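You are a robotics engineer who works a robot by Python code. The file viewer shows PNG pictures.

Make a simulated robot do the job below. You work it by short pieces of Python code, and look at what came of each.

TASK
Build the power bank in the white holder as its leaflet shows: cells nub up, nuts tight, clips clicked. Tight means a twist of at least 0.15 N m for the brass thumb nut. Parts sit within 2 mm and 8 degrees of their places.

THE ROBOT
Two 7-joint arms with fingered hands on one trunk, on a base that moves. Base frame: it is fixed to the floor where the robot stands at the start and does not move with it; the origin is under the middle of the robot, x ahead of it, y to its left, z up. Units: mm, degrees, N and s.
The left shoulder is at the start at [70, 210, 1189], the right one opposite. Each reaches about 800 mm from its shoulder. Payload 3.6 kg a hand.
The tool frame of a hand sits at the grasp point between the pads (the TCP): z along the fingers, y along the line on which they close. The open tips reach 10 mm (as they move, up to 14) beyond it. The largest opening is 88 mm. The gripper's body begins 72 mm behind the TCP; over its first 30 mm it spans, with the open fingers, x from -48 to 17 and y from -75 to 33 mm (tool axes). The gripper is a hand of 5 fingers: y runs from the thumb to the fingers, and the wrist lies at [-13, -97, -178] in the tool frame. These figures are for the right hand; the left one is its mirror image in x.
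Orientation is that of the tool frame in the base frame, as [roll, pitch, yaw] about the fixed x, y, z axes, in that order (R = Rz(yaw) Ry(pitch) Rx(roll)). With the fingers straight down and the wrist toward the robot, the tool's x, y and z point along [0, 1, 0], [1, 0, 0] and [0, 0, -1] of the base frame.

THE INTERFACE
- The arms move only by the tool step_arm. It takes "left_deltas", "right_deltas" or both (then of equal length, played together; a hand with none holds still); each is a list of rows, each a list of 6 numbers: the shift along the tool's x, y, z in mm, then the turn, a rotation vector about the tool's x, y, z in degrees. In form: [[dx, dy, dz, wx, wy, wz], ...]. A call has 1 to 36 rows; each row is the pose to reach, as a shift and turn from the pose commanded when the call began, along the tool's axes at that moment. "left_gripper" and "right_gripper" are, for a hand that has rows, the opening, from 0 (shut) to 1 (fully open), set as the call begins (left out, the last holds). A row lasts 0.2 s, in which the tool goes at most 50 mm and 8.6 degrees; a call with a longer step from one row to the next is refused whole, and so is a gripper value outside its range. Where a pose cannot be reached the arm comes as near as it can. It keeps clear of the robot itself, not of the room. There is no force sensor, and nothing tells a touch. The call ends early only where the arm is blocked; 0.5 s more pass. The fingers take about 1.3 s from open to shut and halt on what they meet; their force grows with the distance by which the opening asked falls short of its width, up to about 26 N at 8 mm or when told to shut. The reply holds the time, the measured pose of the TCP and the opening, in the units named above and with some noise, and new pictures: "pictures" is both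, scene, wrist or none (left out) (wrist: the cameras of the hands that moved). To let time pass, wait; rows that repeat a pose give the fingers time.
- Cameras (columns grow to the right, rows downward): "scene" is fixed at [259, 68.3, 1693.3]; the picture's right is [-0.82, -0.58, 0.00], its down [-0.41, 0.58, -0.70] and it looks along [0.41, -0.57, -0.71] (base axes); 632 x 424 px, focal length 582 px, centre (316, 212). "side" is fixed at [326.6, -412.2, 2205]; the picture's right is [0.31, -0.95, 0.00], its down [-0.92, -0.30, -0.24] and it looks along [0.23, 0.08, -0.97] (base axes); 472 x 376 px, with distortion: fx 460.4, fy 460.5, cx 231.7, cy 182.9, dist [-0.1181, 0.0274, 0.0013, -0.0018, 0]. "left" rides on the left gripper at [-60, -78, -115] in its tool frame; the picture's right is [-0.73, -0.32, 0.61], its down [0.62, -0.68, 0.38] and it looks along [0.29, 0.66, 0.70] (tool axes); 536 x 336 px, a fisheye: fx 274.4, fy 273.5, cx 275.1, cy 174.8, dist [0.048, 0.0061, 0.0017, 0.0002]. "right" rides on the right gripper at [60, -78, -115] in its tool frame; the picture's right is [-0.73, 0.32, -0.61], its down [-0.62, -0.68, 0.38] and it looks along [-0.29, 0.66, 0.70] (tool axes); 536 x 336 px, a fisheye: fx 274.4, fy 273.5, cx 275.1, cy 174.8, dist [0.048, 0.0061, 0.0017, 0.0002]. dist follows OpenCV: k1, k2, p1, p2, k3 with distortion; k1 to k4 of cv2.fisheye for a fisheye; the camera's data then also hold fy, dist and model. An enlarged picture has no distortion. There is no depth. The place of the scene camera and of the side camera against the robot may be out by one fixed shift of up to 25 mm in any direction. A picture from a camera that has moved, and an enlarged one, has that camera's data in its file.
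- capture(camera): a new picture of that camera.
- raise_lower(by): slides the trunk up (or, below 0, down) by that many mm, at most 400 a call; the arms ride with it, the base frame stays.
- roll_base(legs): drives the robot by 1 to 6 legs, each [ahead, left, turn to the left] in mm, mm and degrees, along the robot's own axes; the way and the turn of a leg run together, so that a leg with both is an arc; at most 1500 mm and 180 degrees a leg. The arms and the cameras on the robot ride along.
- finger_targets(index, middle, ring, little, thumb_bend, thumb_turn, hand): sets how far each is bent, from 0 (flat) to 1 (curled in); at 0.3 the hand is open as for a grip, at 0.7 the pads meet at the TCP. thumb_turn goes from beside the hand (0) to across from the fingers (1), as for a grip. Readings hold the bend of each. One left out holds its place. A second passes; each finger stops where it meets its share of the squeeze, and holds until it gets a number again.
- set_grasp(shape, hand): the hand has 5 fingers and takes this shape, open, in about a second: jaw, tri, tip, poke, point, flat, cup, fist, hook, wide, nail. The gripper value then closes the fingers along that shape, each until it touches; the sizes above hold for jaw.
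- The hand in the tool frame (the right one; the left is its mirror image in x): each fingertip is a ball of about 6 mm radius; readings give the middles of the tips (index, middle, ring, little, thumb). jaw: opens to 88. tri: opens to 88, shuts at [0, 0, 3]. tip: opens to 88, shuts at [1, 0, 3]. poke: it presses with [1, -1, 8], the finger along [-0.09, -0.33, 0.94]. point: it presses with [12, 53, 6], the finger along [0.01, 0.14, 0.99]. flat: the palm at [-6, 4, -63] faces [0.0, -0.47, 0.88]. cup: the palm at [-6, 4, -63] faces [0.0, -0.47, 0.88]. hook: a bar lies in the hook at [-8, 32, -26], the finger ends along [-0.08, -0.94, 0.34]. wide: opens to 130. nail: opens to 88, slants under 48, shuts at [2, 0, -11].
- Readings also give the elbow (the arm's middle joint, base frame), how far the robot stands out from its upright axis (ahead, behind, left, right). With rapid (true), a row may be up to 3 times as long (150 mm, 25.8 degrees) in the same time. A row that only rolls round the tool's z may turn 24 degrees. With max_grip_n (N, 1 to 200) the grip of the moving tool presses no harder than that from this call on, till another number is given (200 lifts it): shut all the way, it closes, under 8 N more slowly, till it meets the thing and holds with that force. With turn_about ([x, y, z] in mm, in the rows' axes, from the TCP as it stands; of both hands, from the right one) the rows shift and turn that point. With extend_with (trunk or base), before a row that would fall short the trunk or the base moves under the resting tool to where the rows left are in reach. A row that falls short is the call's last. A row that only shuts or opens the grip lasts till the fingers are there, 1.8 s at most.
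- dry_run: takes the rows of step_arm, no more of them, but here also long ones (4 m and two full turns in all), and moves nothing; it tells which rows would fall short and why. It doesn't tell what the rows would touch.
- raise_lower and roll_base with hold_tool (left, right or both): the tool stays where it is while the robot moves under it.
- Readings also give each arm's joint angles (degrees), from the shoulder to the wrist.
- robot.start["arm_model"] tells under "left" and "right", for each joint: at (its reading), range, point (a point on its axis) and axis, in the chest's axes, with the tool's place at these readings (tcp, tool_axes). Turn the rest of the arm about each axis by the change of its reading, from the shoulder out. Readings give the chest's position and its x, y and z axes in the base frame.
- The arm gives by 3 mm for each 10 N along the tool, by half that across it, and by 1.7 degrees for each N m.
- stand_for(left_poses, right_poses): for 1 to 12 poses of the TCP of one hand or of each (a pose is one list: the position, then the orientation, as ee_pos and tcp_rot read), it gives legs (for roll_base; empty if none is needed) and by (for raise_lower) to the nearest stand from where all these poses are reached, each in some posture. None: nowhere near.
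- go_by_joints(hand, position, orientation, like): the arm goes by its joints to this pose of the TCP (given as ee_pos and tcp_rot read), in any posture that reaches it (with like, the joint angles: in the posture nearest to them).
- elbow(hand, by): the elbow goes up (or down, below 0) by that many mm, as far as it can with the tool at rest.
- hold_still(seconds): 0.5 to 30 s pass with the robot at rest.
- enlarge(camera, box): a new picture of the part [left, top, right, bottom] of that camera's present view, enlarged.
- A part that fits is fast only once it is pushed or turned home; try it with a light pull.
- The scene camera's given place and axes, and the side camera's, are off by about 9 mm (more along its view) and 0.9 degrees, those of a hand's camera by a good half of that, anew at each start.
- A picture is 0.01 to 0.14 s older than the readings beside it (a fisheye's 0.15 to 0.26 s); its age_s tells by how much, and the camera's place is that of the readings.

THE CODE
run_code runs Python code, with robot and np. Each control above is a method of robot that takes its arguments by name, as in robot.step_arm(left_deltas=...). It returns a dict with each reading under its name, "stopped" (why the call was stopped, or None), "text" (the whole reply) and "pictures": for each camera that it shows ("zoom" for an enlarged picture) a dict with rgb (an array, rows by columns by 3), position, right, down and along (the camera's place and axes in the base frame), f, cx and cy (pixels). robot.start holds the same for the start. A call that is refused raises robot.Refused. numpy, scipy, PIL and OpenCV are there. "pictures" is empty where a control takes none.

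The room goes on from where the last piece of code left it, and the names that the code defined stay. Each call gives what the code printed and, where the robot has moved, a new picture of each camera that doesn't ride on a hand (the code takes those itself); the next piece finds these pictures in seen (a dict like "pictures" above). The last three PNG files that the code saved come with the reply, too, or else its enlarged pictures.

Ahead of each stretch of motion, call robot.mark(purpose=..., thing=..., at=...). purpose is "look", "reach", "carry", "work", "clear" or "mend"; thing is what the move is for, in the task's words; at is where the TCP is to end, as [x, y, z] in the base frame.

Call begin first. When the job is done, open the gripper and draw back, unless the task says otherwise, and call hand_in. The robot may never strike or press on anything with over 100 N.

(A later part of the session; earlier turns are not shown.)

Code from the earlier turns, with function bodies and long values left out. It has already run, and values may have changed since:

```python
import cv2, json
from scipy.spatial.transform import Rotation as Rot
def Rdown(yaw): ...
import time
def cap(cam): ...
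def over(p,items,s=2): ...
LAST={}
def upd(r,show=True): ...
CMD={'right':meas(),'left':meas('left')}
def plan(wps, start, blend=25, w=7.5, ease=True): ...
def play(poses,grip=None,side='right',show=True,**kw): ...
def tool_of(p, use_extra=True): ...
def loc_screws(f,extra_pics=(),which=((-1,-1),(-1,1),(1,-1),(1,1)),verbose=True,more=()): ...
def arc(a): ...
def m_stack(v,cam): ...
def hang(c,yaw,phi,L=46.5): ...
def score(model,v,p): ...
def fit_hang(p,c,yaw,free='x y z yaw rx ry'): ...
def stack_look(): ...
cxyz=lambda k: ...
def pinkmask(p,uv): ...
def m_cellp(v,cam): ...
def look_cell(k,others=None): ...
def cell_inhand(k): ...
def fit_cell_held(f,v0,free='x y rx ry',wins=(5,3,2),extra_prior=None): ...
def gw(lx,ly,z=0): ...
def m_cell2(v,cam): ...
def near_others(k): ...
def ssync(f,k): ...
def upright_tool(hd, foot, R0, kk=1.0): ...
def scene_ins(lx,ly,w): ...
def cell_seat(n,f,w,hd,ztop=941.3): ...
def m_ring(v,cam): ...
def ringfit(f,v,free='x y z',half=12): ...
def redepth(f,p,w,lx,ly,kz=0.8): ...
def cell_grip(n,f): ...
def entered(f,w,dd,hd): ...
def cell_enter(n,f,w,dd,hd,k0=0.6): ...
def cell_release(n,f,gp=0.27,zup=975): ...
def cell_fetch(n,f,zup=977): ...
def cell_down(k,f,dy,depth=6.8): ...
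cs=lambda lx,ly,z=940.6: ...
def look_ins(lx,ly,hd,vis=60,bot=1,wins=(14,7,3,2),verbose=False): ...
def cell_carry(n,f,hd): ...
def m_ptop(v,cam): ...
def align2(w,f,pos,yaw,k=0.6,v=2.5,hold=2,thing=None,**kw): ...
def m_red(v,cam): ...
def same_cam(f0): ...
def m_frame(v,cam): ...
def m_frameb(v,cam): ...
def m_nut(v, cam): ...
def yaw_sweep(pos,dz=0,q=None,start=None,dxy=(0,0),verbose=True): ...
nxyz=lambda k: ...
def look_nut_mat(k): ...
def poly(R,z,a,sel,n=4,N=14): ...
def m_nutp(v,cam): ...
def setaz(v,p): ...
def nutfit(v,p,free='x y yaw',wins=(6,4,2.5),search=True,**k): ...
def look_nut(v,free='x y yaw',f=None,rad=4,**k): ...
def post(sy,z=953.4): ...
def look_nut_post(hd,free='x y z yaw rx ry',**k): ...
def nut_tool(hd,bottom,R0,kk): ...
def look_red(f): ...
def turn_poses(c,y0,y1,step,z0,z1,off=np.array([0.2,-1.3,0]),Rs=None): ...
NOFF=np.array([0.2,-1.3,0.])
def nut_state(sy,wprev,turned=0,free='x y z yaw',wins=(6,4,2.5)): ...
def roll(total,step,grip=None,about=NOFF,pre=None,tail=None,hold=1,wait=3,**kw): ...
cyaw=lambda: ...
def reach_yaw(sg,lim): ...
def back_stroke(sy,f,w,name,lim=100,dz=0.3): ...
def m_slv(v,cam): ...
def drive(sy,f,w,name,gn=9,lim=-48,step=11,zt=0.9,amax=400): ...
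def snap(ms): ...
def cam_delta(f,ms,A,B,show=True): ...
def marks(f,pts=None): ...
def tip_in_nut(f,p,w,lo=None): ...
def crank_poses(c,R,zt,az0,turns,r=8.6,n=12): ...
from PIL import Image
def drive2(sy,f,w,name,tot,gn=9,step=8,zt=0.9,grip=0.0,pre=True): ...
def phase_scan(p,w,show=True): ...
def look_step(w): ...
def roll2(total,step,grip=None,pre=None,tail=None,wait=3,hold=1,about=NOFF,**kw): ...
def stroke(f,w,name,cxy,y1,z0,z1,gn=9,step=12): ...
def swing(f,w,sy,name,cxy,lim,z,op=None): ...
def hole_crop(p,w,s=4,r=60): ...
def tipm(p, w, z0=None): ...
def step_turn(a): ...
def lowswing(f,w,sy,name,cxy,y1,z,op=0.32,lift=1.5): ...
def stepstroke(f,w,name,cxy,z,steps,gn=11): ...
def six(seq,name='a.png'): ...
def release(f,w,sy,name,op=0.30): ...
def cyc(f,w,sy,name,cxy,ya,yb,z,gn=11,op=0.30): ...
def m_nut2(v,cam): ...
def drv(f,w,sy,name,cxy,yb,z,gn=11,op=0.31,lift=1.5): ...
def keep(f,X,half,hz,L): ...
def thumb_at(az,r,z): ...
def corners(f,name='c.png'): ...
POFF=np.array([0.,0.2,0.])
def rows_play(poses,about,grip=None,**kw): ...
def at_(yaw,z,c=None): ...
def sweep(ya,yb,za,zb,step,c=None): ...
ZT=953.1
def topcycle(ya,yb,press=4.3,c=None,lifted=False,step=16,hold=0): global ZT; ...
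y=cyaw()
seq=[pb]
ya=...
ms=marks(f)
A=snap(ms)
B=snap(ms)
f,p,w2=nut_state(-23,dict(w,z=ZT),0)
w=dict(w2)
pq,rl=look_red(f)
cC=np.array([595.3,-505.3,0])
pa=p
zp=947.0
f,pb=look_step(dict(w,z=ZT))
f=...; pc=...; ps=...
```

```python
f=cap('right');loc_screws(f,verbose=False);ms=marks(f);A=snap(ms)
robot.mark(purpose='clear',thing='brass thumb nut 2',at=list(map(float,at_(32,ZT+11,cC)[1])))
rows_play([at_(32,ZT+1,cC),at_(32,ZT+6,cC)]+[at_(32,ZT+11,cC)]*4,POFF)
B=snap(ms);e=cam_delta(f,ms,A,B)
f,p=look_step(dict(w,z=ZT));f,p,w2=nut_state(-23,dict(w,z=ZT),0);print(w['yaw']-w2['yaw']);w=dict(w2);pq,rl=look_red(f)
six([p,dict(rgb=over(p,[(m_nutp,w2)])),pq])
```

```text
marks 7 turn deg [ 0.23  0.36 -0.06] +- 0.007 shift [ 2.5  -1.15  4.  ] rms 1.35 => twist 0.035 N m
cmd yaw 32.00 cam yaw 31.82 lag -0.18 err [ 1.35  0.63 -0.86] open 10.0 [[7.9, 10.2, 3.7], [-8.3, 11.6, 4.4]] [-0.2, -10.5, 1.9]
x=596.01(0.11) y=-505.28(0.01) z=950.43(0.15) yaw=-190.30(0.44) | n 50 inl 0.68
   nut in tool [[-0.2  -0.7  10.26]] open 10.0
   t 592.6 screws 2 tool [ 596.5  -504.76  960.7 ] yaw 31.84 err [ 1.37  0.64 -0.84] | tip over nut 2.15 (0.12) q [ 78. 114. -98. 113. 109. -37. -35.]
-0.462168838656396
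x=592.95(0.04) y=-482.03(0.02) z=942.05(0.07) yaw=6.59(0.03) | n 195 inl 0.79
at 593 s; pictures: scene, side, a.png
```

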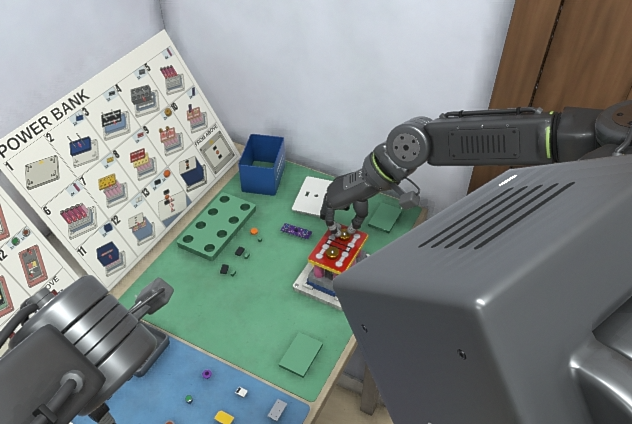

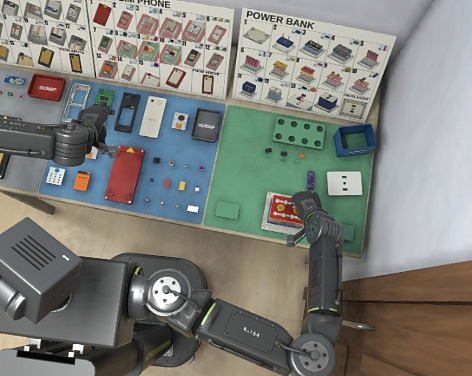

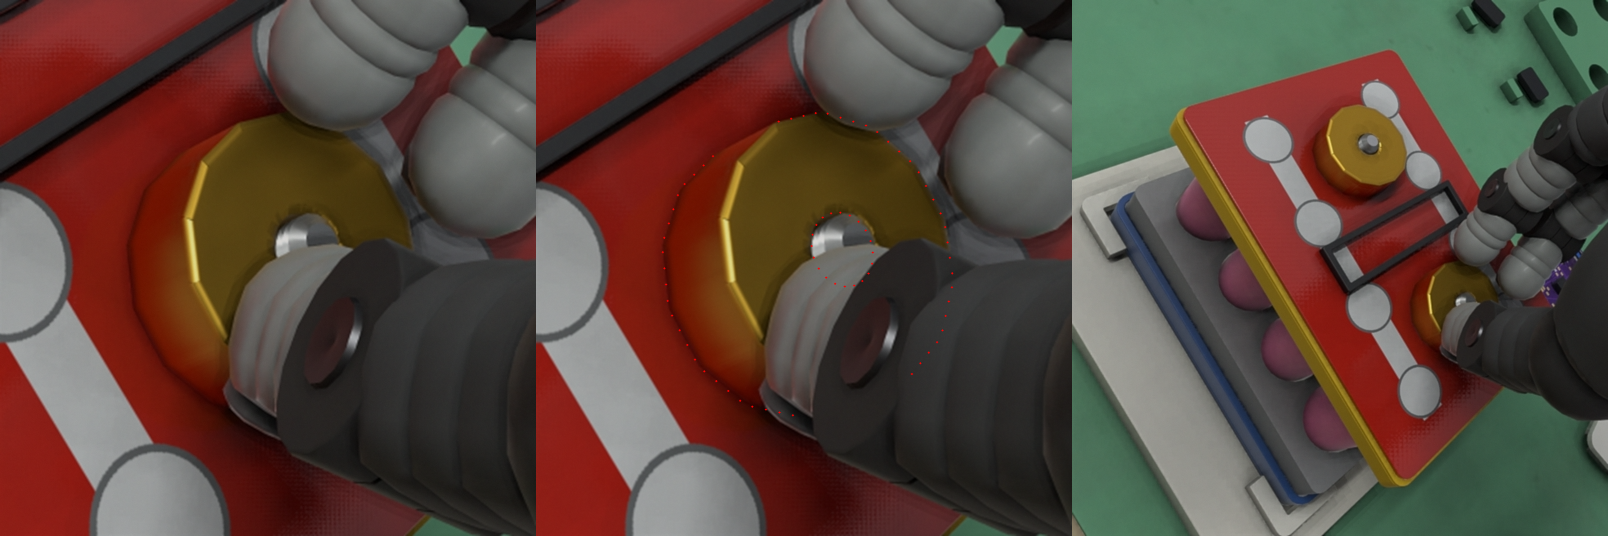

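```python
cS=np.array([595.6,-505.4]);R1=Rdown(16);t1=np.r_[cS,0]-R1@NOFF+[-0.6,-0.3,0]
robot.mark(purpose='work',thing='brass thumb nut 2',at=list(map(float,np.r_[t1[:2],951.8])))
R0,t0=CMD['right']
ps=plan([(np.r_[t1[:2],962.5],R1,8)],CMD['right'],2,5);ps+=[(R1,np.r_[t1[:2],z]) for z in(961,958,955,952.6,952.2,952.2)]
play(ps,grip=0.33,show=False)
f,p,w2=nut_state(-23,dict(w,x=595.6,y=-505.4,z=950.6),0);print(w['yaw']-w2['yaw'],tipm(p,w2));w=dict(w2);pa=p
Image.fromarray(np.hstack([p['rgb'],cv2.resize(hole_crop(p,w)[0],(536,536))])).save('a.png')
```

```text
x=595.17(0.08) y=-505.20(0.03) z=950.94(0.10) yaw=-189.85(0.45) | n 68 inl 0.69
   nut in tool [[ 1.38 -0.87  0.3 ]] open 29.7
   t 595.6 screws 2 tool [ 596.38 -506.28  951.24] yaw 16.00 err [ 0.08 -0.75 -0.96] | tip over nut 2.13 (0.10) q [ 70. 115. -96. 118.  87. -28.  -2.]
-0.45182636846669766 (np.float64(1.983370414429828), np.float64(0.05109929262851439), np.float64(2.9773923509954323))
at 597 s; pictures: scene, side, a.png
```

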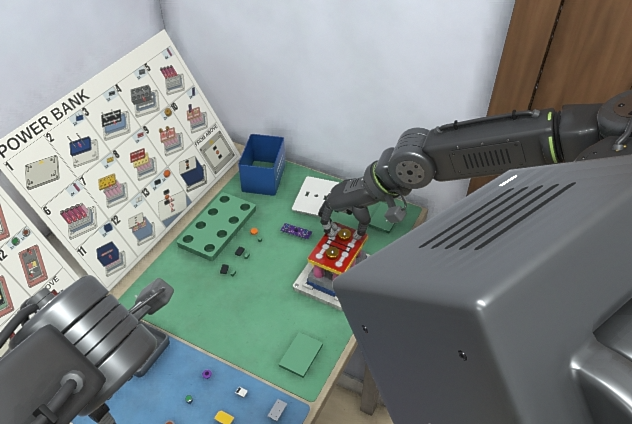

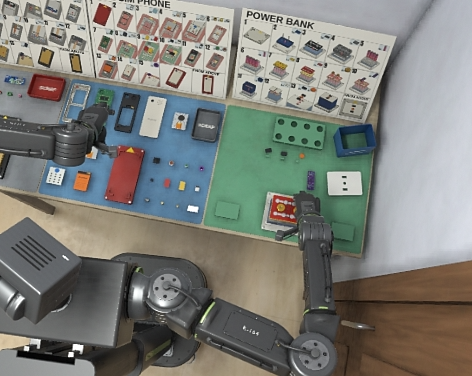

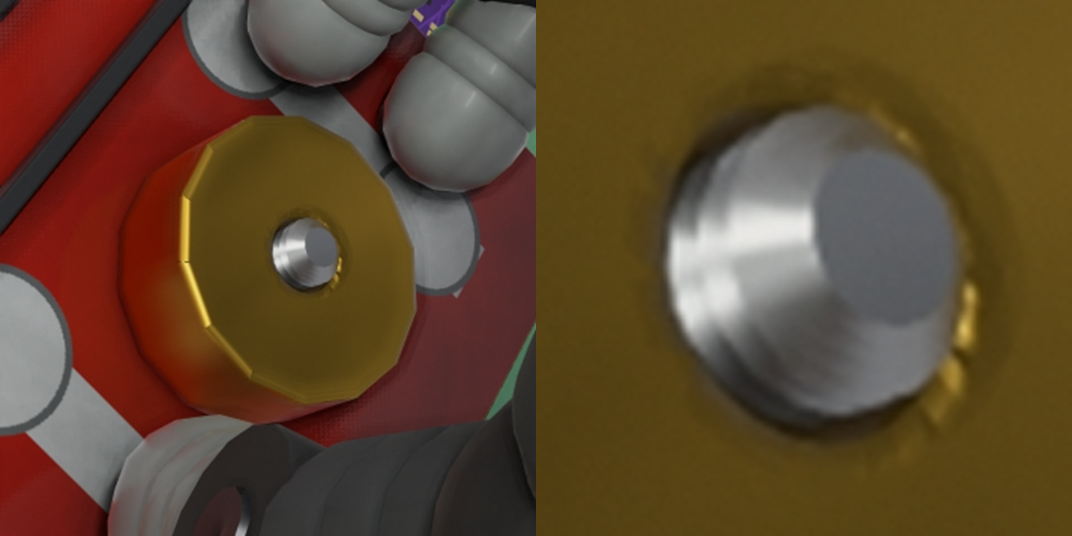

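```python
f,p,seq=stepstroke(f,w,'brass thumb nut 2',(595.4,-505.35),951.5,[11,10],gn=11)
six([pa]+seq)
```

```text
cmd yaw 5.00 cam yaw 4.87 lag -0.13 err [-0.82  0.82 -0.17] open 6.5 [[7.8, 6.1, 3.8], [-7.7, 7.7, 4.4]] [-1.2, -11.4, 1.8]
cmd yaw -5.00 cam yaw -3.46 lag 1.54 err [-1.37  2.71  3.71] open 5.1 [[8.1, 6.1, 4.5], [-7.6, 9.4, 4.9]] [-4.0, -8.1, 2.2]
at 600 s; pictures: scene, side, a.png
```

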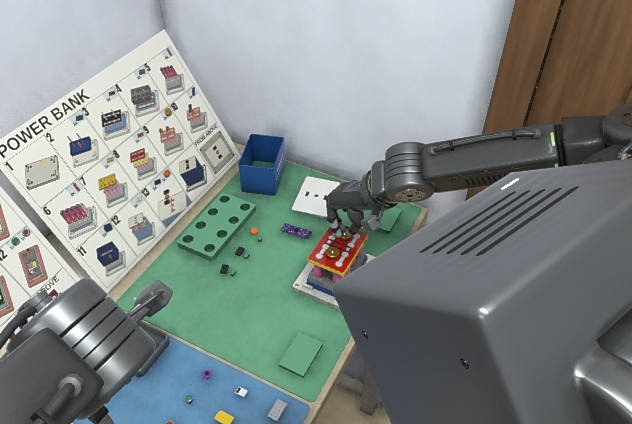

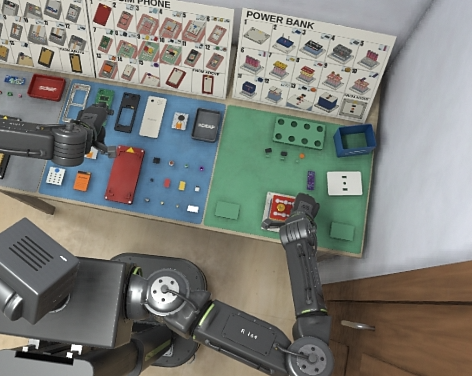

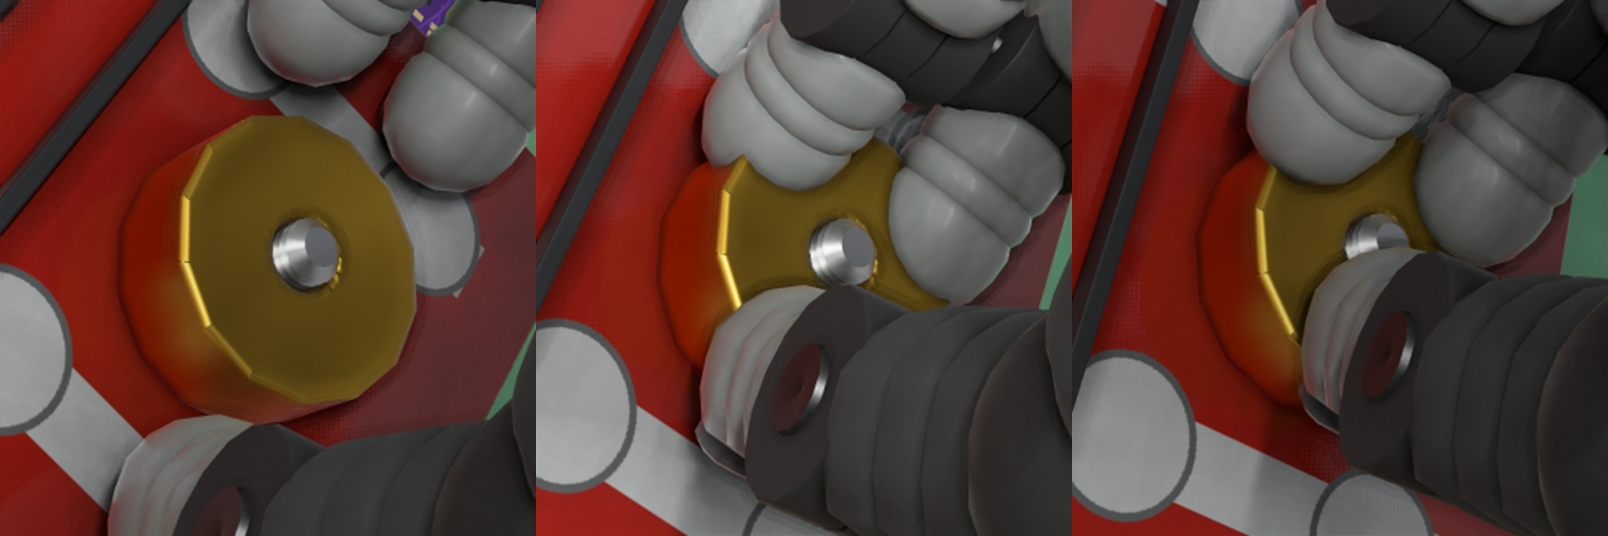

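```python
robot.mark(purpose='work',thing='brass thumb nut 2',at=list(map(float,CMD['right'][1])))
roll2(-20,12,grip=0.33,pre=[0,0,1.5],tail=[0,0,-1.3],wait=3,hold=2)
f,p,w2=nut_state(-23,w,14);print(w['yaw']-w2['yaw'],tipm(p,w2),LAST['right_bend'],LAST['right_fingertips']);w=dict(w2);pa=p
pq,rl=look_red(f);six([p,pq,pq])
```

```text
x=595.70(0.07) y=-505.35(0.03) z=950.52(0.09) yaw=-203.60(0.40) | n 64 inl 0.89
   nut in tool [[ 0.06 -1.27  1.36]] open 29.8
   t 601.8 screws 2 tool [ 596.94 -505.09  951.88] yaw 14.68 err [ 0.44 -0.19 -0.73] | tip over nut 1.95 (0.01) q [ 70. 115. -96. 119.  84. -27.   2.]
13.755843661647503 (np.float64(1.9122758487385454), np.float64(0.02574081195114099), np.float64(2.992130405382081)) [0.58, 0.57, 0.95, 0.96, 0.57, 1.0] [[7.1, 20.1, 2.7], [-6.1, 20.7, 2.5], [-21.2, -5.9, -46.5], [-30.6, -7.8, -51.7], [0.3, -22.0, 1.8]]
x=592.96(0.05) y=-482.15(0.02) z=941.76(0.07) yaw=6.63(0.04) | n 186 inl 0.79
at 603 s; pictures: scene, side, a.png
```

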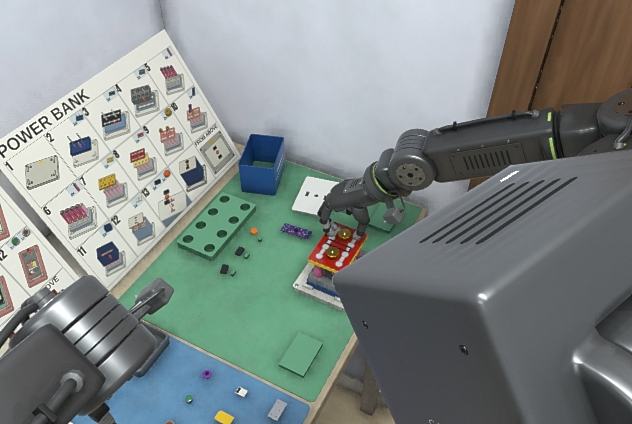

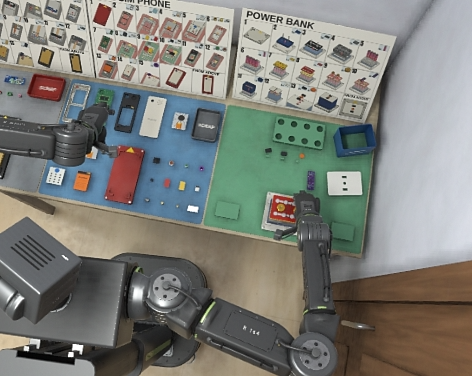

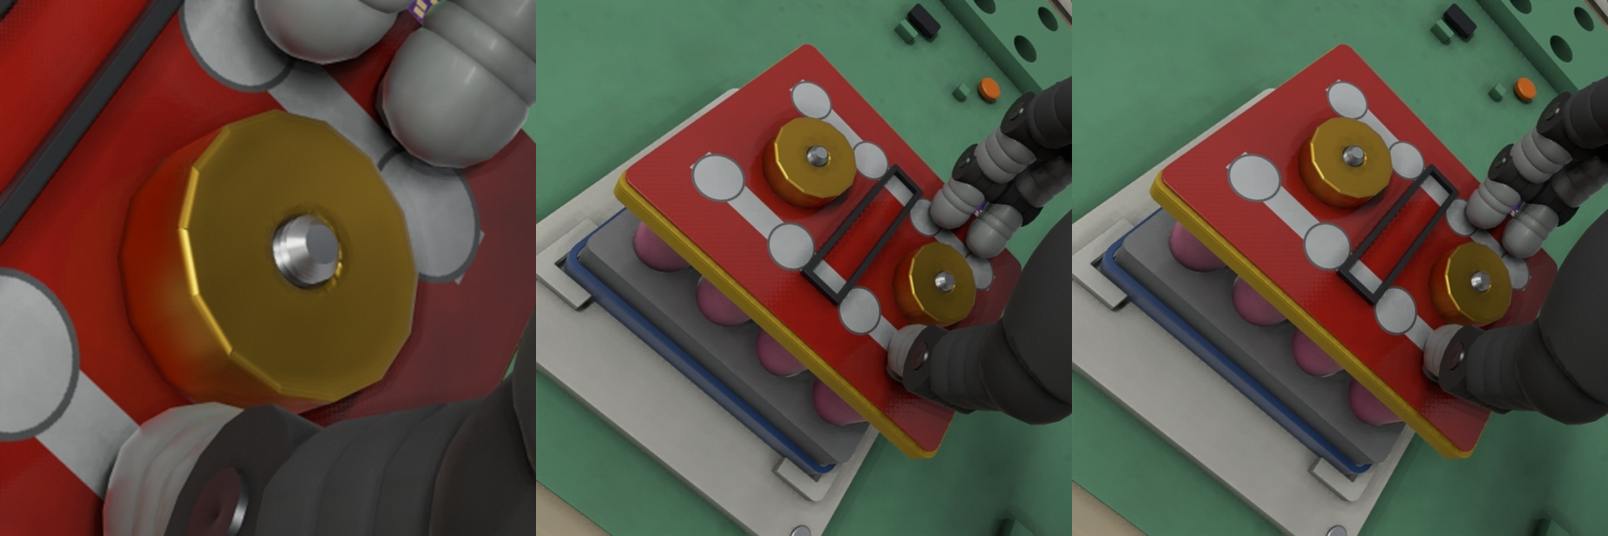

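```python
TIPH=1.9
def sidegrip(f,name,cxy,z,g,deg,step=9,hold=3):
    Rt,tt=tool_of(f);d=(np.r_[cxy,0]-Rt@NOFF)-tt;d[:2]*=0.6;d[2]=(z-tt[2])*0.8
    robot.mark(purpose='work',thing=name,at=list(map(float,CMD['right'][1]+d)))
    roll2(deg,step,grip=g,pre=d,wait=4,max_grip_n=200,hold=hold)
sidegrip(f,'brass thumb nut 2',(595.5,-505.35),951.3,0.085,18)
f,pb=look_step(w);print(LAST['right_bend']);pq,rl=look_red(f)
six([pa,pb,pq])
```

```text
cmd yaw -3.00 cam yaw -2.97 lag 0.03 err [-1.5   2.41  3.93] open 12.9 [[8.1, 8.6, 2.6], [-8.1, 12.4, 3.0]] [-4.3, -7.5, -0.5]
[0.69, 0.64, 1.0, 1.0, 0.64, 1.0]
x=593.14(0.03) y=-482.17(0.02) z=941.75(0.06) yaw=6.74(0.03) | n 207 inl 0.84
at 605 s; pictures: scene, side, a.png
```

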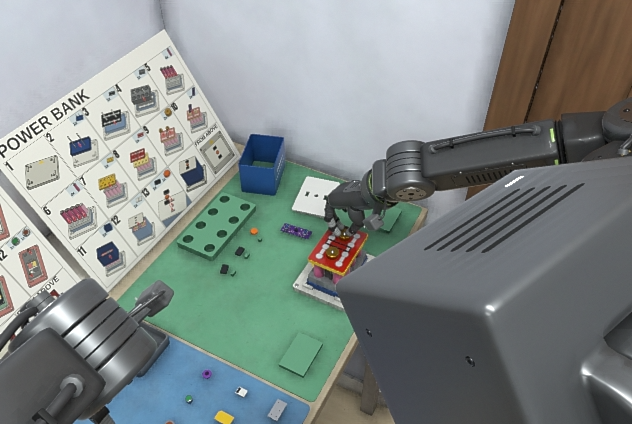

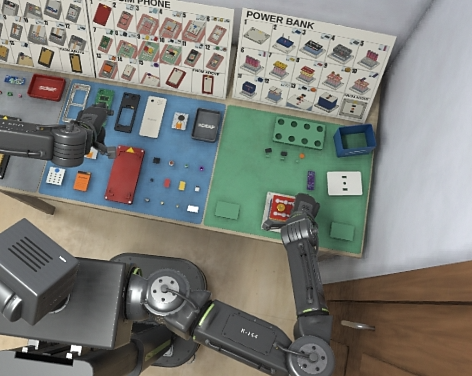

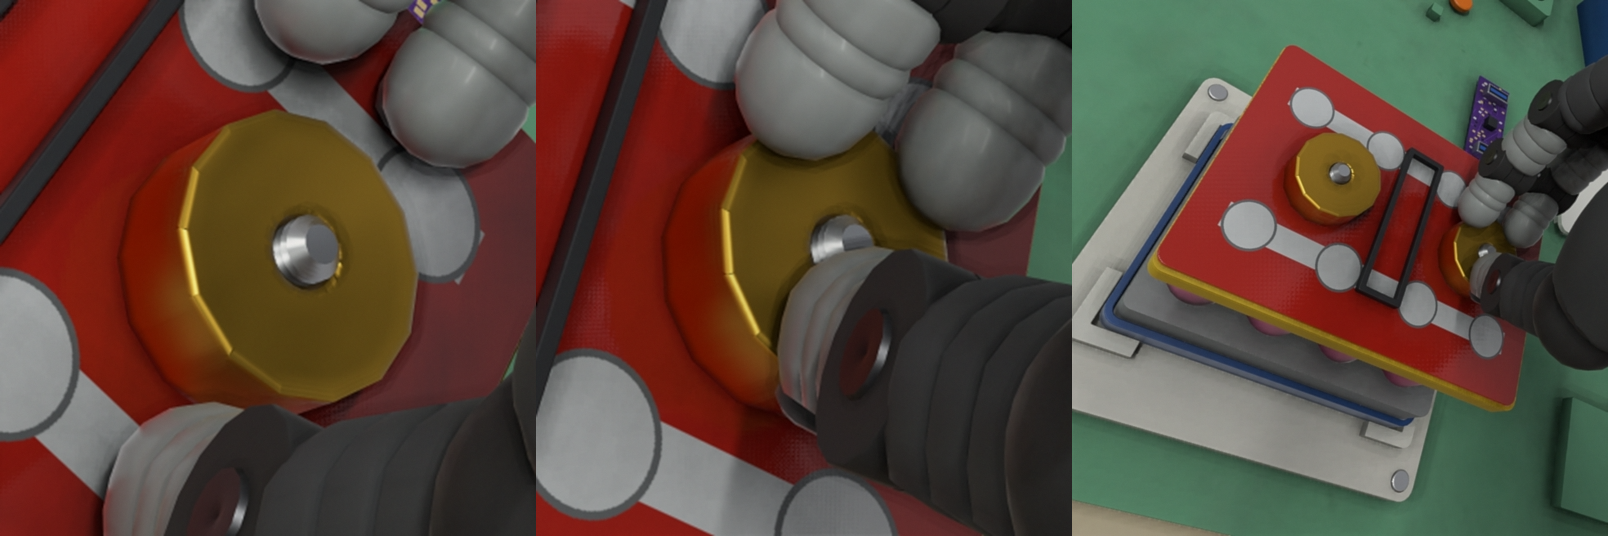

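```python
TL=4.0
def Rt_(yaw,tl=None):
    tl=TL if tl is None else tl
    R=Rdown(yaw)@Rot.from_rotvec([np.radians(-tl),0,0]).as_matrix();return R
print((Rt_(0)@[0,-12,2])[2],(Rt_(0)@[0,8,3])[2])
NO3=np.array([0.2,-1.3,3.0])
def at2(yaw,z,c,tl=None):
    R=Rt_(yaw,tl);return R,np.r_[c[:2],z-3.0]-R@NO3
def sweep2(ya,yb,za,zb,c,step=7.5):
    n=int(np.ceil(abs(ya-yb)/step))+1;wt=np.ones(n);wt[0]=wt[-1]=0.5;fr=np.cumsum(wt)/wt.sum();return [at2(ya+(yb-ya)*a,za+(zb-za)*a,c) for a in fr]
c2=np.array([595.3,-505.4])
R0,t0=CMD['right']
robot.mark(purpose='mend',thing='brass thumb nut 2',at=list(map(float,at2(21,950,c2)[1])))
ps=[(R0,t0+[0,0,1.5])]*3+[at2(1,953,c2,2),at2(7,953,c2),at2(13.5,953,c2),at2(19,952.5,c2),at2(21,951.2,c2),at2(21,950.2,c2),at2(21,950.2,c2),at2(21,950.2,c2)]
play(ps,grip=0.31,show=False)
f,p,w2=nut_state(-23,w,0);print(w['yaw']-w2['yaw'],LAST['right_fingertips']);w=dict(w2);pa=p
Rt,tt=tool_of(f);print((np.array(LAST['right_fingertips'])[[0,1,4]]@Rt.T+tt).round(1))
pq,rl=look_red(f);six([p,pq,pq])
```

```text
-2.832205785449154 -2.4346403608264695
x=595.91(0.08) y=-505.44(0.02) z=950.34(0.10) yaw=-203.00(0.43) | n 62 inl 0.73
   nut in tool [[-0.42  0.34  1.68]] open 28.9
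   t 607.6 screws 2 tool [ 595.35 -505.21  951.99] yaw 20.65 err [-1.04 -0.01  1.71] | tip over nut 2.12 (0.07) q [ 65. 116. -94. 117. 102. -21. -20.]
-0.6006340964279104 [[8.4, 18.5, 3.8], [-8.0, 20.8, 2.7], [-20.8, -6.0, -46.2], [-30.6, -6.9, -51.1], [0.6, -19.6, 1.7]]
[[ 609.9 -490.7  949.4]
 [ 617.8 -505.3  950.6]
 [ 576.9 -511.5  949. ]]
x=593.09(0.06) y=-482.25(0.02) z=941.79(0.07) yaw=6.65(0.04) | n 179 inl 0.79
at 609 s; pictures: scene, side, a.png
```

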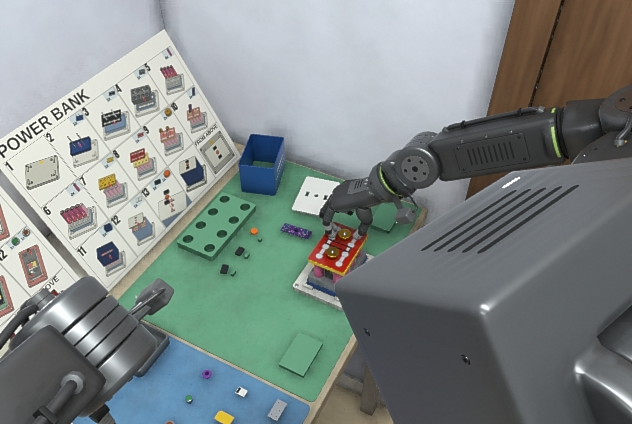

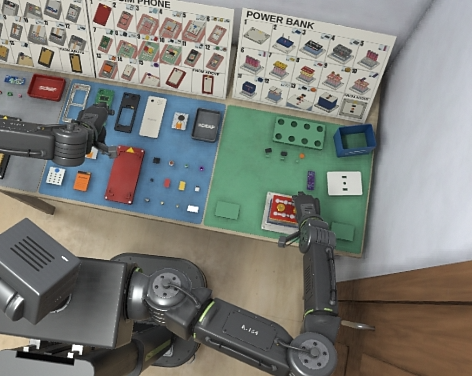

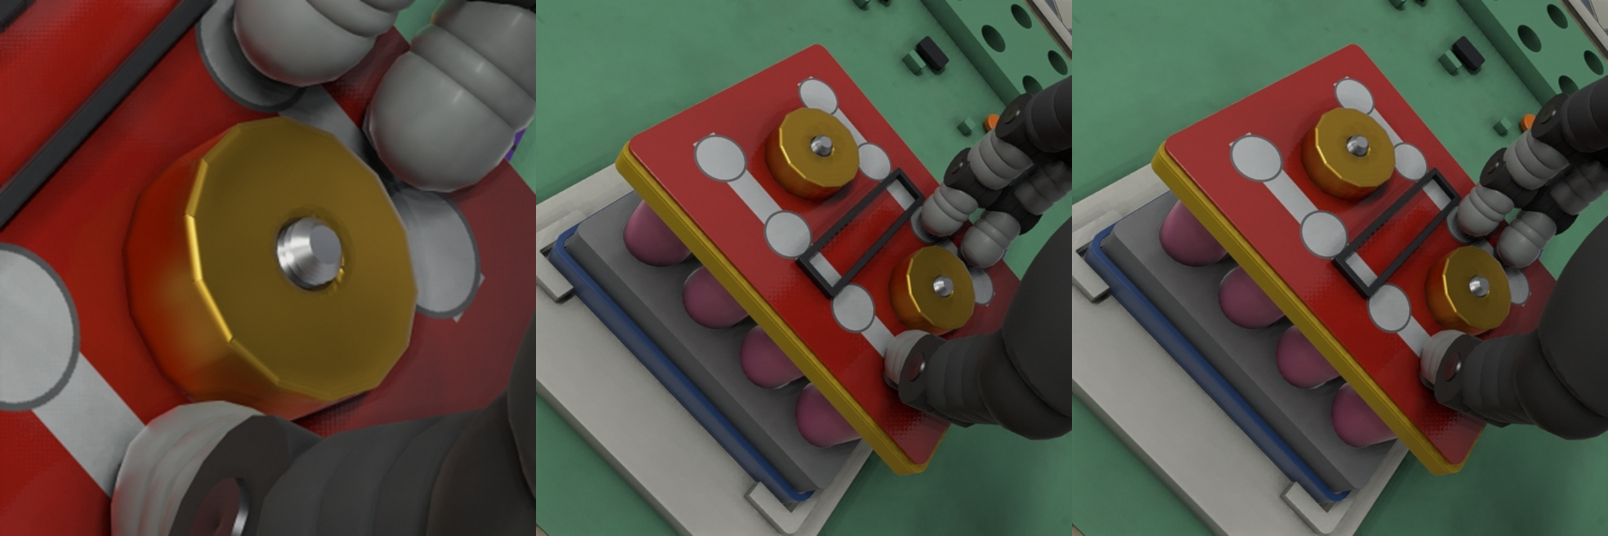

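```python
TL=1.5;c2=np.array([596.0,-505.4])
robot.mark(purpose='work',thing='brass thumb nut 2',at=list(map(float,at2(0,949.6,c2)[1])))
ps=[at2(21,949.8,c2)]*4+sweep2(21,10,949.6,949.6,c2);play(ps+[ps[-1]],grip=0.0,max_grip_n=8,show=False)
f,pb=look_step(w);seq=[pa,pb]
if (tool_of(f)[1]-CMD['right'][1])[2]<3.2:
    ps=sweep2(10,0,949.6,949.6,c2);play(ps+[ps[-1]],show=False);f,pb=look_step(w);seq.append(pb)
six(seq)
```

```text
cmd yaw 10.00 cam yaw 9.99 lag -0.01 err [-0.8   0.87  1.46] open 1.1 [[8.1, 5.3, 4.2], [-7.4, 7.1, 3.5]] [-0.7, -12.1, 2.1]
cmd yaw 0.00 cam yaw -0.21 lag -0.21 err [-0.63  0.95  1.24] open 2.0 [[8.1, 5.3, 4.2], [-8.2, 5.2, 3.4]] [-0.7, -12.1, 2.1]
at 616 s; pictures: scene, side, a.png
```

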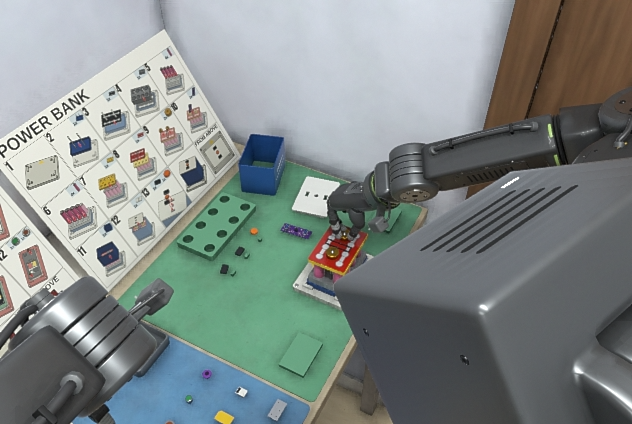

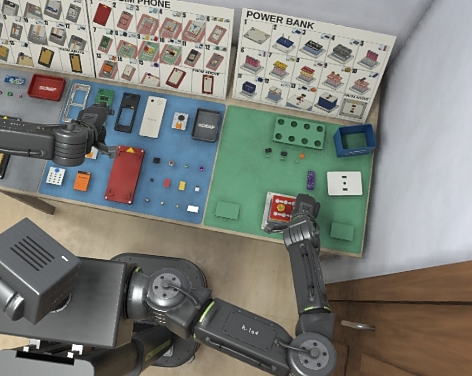

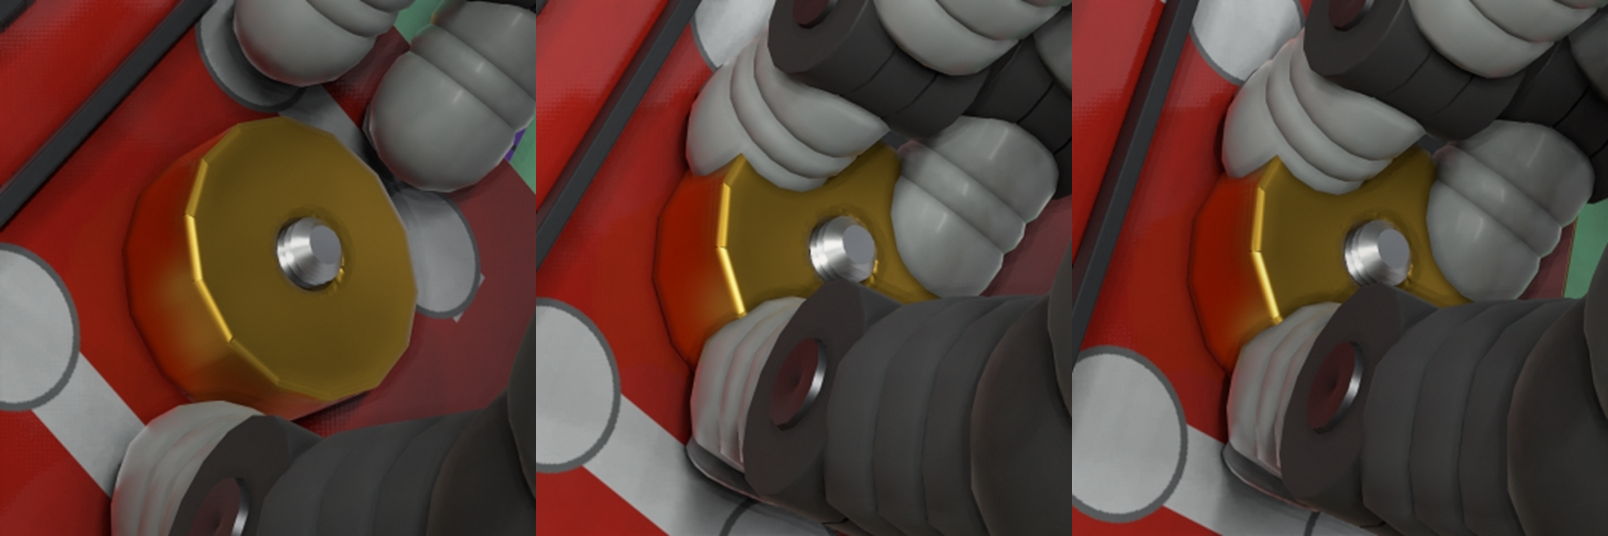

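```python
seq=[pb];y=0
for i in range(3):
    ps=sweep2(y,y-9,949.6,949.6,c2);y-=9;play(ps+[ps[-1]],show=False);f,pb=look_step(w);seq.append(pb)
    if (tool_of(f)[1]-CMD['right'][1])[2]>3.2 or LAST['right_fingertips'][4][0]<-4.5: break
pq,rl=look_red(f);six(seq+[pq])
```

```text
cmd yaw -9.00 cam yaw -8.96 lag 0.04 err [0.01 0.79 1.82] open 1.6 [[8.1, 5.3, 4.2], [-7.7, 5.3, 4.0]] [-1.1, -12.7, 2.9]
cmd yaw -18.00 cam yaw -17.94 lag 0.06 err [0.19 0.58 1.85] open 1.6 [[8.1, 5.3, 4.2], [-7.7, 5.3, 4.0]] [-1.0, -12.4, 2.1]
cmd yaw -27.00 cam yaw -26.95 lag 0.05 err [-0.21  0.34  1.74] open 1.6 [[8.1, 5.3, 4.2], [-7.7, 5.3, 4.0]] [-1.0, -12.4, 2.1]
x=591.64(0.02) y=-482.11(0.02) z=940.33(0.06) yaw=7.07(0.03) | n 185 inl 0.84
at 626 s; pictures: scene, side, a.png
```

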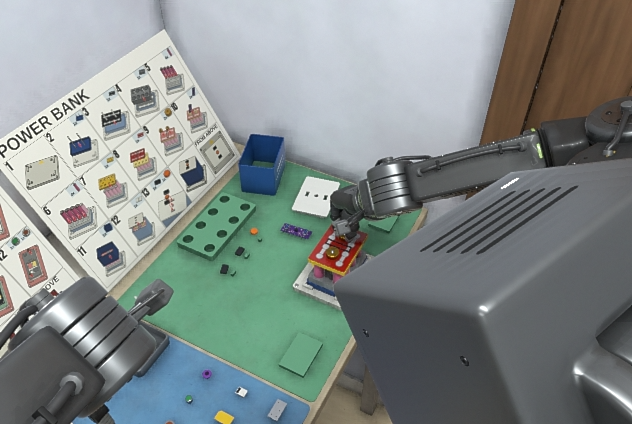

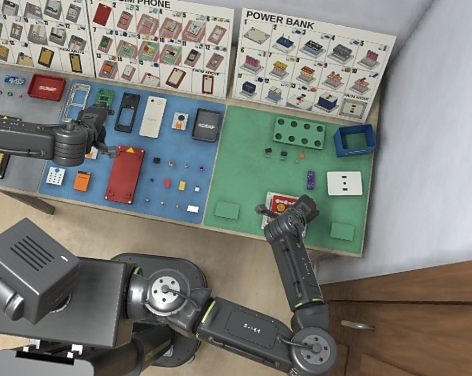

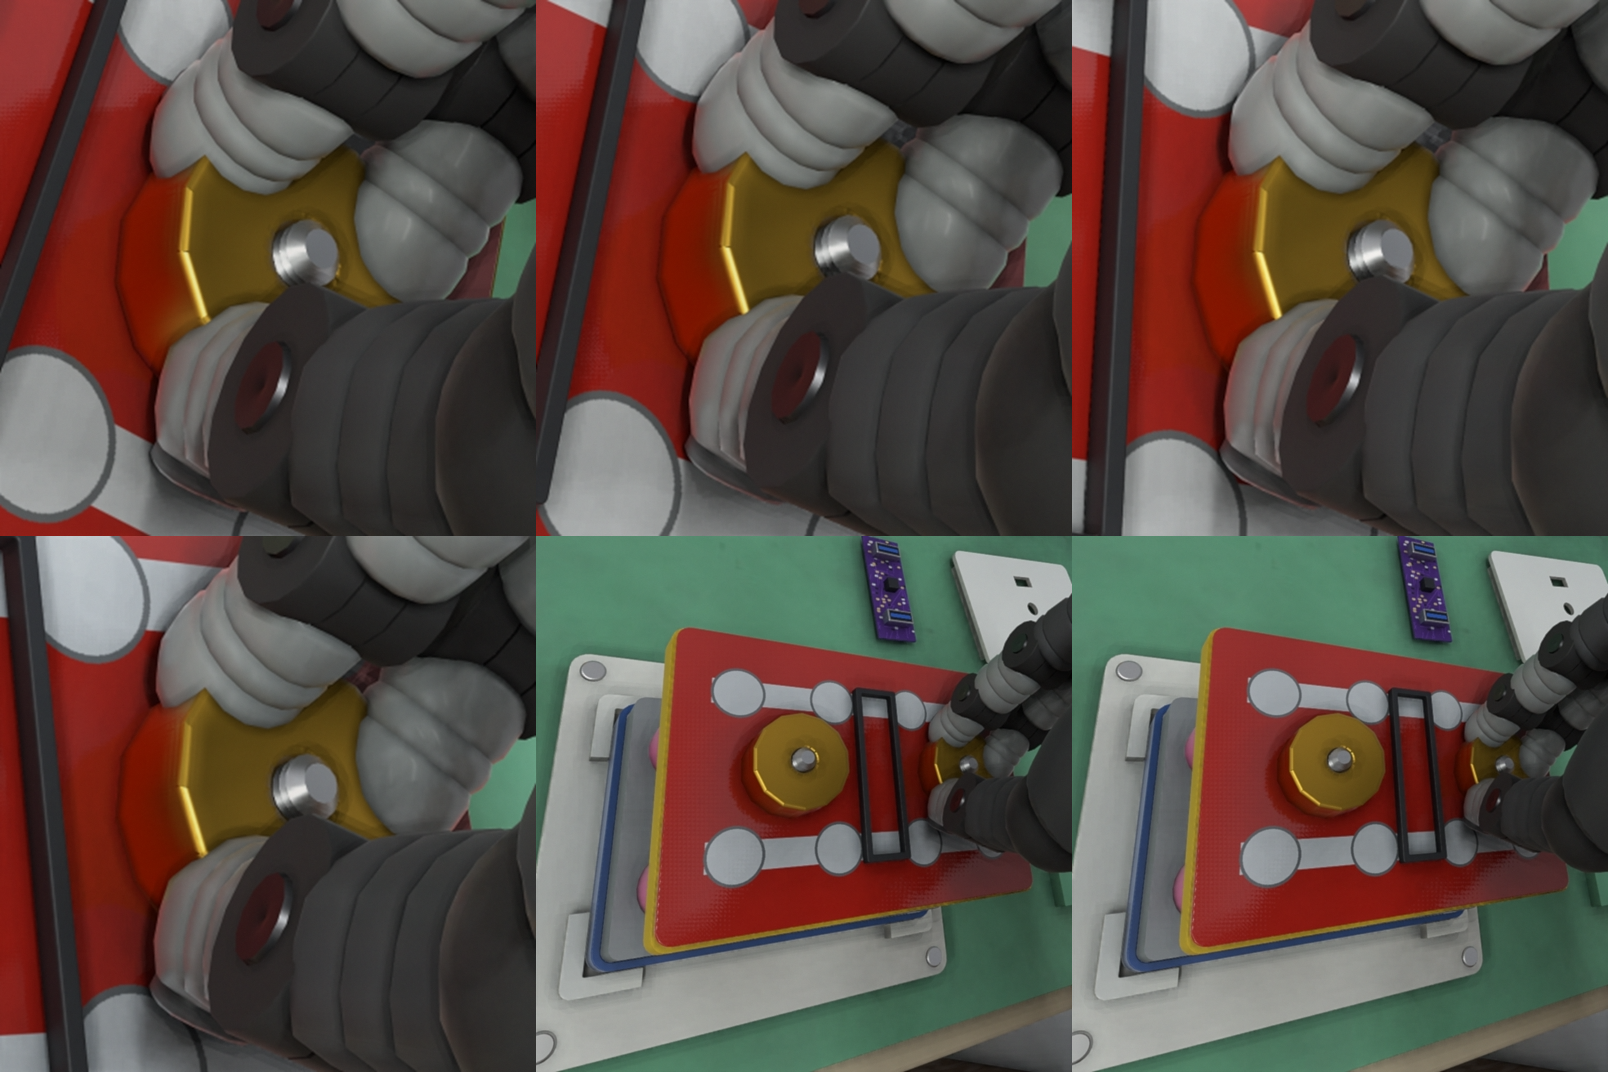

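```python
def low_return(w,sy,name,c,ya,z=949.8,op=0.31):
    y=cyaw();robot.mark(purpose='work',thing=name,at=list(map(float,at2(ya,z,c)[1])))
    ps=[at2(y,z+2.5,c)]*2+sweep2(y,ya,z+3.5,z+2.5,c,8.2)+[at2(ya,z+0.5,c)]*2
    play(ps,grip=op,show=False);f,p,w2=nut_state(sy,w,w.get('exp',0));print('  nut turned %.1f'%(w['yaw']-w2['yaw']),'tip %.2f'%tipm(p,w2)[0]);return f,p,w2
def low_stroke(w,name,c,yb,z=949.6,gn=8):
    y=cyaw();robot.mark(purpose='work',thing=name,at=list(map(float,at2(yb,z,c)[1])))
    ps=[at2(y,z,c)]*4+sweep2(y,yb,z,z,c);play(ps+[ps[-1]]*2,grip=0.0,max_grip_n=gn,show=False);return look_step(w)
print(cyaw())
f,p,w=low_return(dict(w,exp=35),-23,'brass thumb nut 2',c2,21);w['exp']=0;pa=p
f,pb=low_stroke(w,'brass thumb nut 2',c2,-27);pq,rl=look_red(f);six([pa,pb,pq])
```

```text
-27.0
x=595.73(0.08) y=-504.87(0.02) z=950.19(0.10) yaw=-238.96(0.44) | n 64 inl 0.75
   nut in tool [[ 0.41 -1.04  0.61]] open 27.8
   t 628.8 screws 2 tool [ 596.83 -504.88  950.82] yaw 21.00 err [-0.38  0.27  0.49] | tip over nut 2.27 (0.00) q [ 56. 115. -88. 116. 102. -21. -17.]
  nut turned 36.0 tip 2.17
cmd yaw -27.00 cam yaw -26.81 lag 0.19 err [-1.35 -1.98  6.96] open 5.6 [[9.2, 6.4, 4.4], [-7.6, 6.8, 2.9]] [-6.4, -7.6, 0.2]
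x=593.25(0.02) y=-482.67(0.02) z=941.50(0.06) yaw=7.58(0.03) | n 203 inl 0.87
at 633 s; pictures: scene, side, a.png
```

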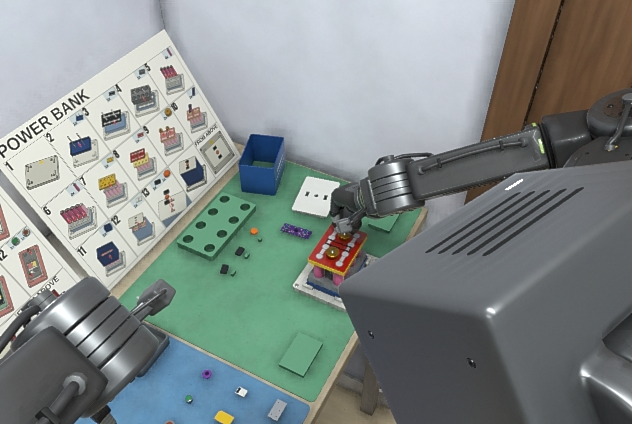

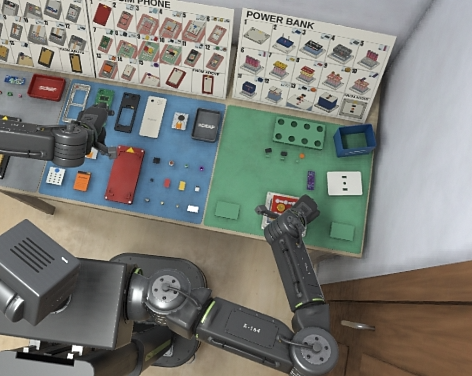

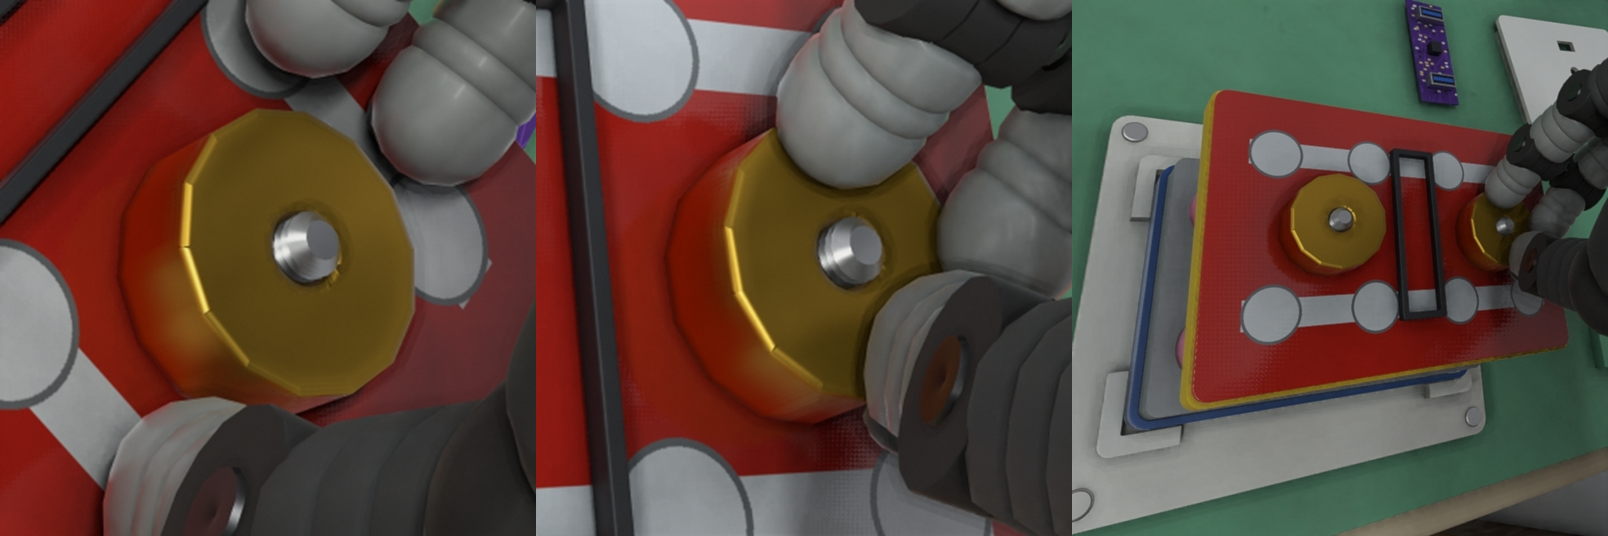

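```python
c2=np.array([596.0,-505.3])
f,p,w=low_return(dict(w,exp=17),-23,'brass thumb nut 2',c2,0,z=950.2,op=0.33);w['exp']=0;pa=p
robot.mark(purpose='work',thing='brass thumb nut 2',at=list(map(float,at2(0,950,c2)[1])))
play([at2(0,950.0,c2)]*5,grip=0.0,max_grip_n=8,show=False)
f,pb=look_step(w);print(LAST['time'],LAST['right_bend']);six([pa,pb,pb])
```

```text
x=595.95(0.07) y=-505.38(0.05) z=950.46(0.10) yaw=-245.92(0.46) | n 60 inl 0.80
   nut in tool [[-0.78 -1.72  1.45]] open 28.7
   t 635.2 screws 3 tool [ 597.64 -504.6   951.95] yaw 0.10 err [0.42 0.9  1.22] | tip over nut 2.07 (0.10) q [ 61. 116. -91. 124.  55. -27.  44.]
  nut turned 7.0 tip 2.05
cmd yaw 0.00 cam yaw 0.05 lag 0.05 err [0.58 3.04 1.04] open 0.6 [[6.8, 2.5, 3.0], [-7.6, 6.7, 4.1]] [-3.7, -12.9, 3.1]
638.6 [0.69, 0.69, 0.98, 0.99, 0.66, 1.0]
at 640 s; pictures: scene, side, a.png
```

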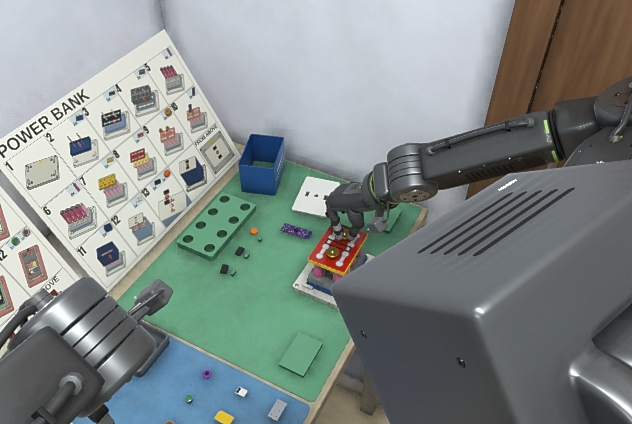

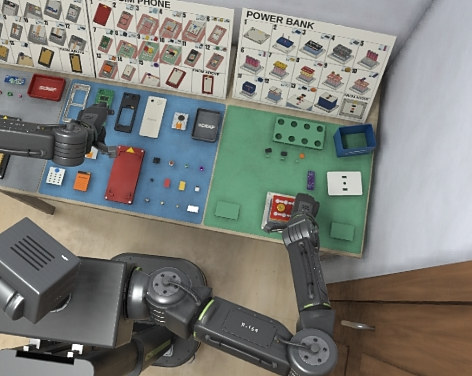

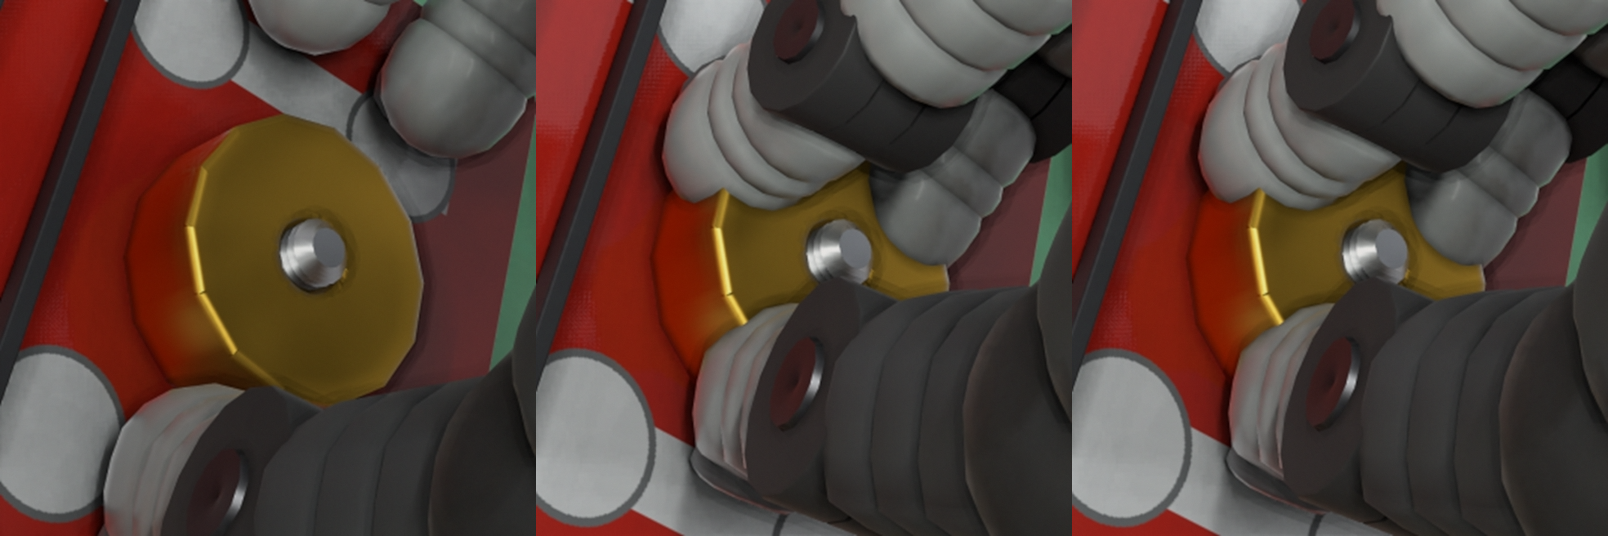

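```python
f=cap('right');loc_screws(f,verbose=False);ms=marks(f);A=snap(ms);f0=f
robot.mark(purpose='work',thing='brass thumb nut 2',at=list(map(float,CMD['right'][1])))
upd(robot.finger_targets(thumb_turn=0.94,hand='right'),False);time.sleep(0.3)
B=snap(ms);e=cam_delta(f0,ms,A,B)
f,pc=look_step(w);print(LAST['time'],LAST['right_bend']);pq,rl=look_red(f);six([pb,pc,pq])
```

```text
marks 10 turn deg [-0.48 -0.29  0.03] +- 0.005 shift [ 2.54  0.32 -0.84] rms 6.58 => twist -0.015 N m
cmd yaw 0.00 cam yaw 0.07 lag 0.07 err [2.88 2.17 0.45] open 0.0 [[7.4, 2.9, 4.2], [-7.6, 6.4, 3.7]] [11.3, -7.7, 0.7]
646.5 [0.67, 0.69, 1.0, 1.0, 0.67, 0.95]
x=591.70(0.04) y=-482.90(0.02) z=941.98(0.07) yaw=7.45(0.03) | n 202 inl 0.82
at 650 s; pictures: scene, side, a.png
```

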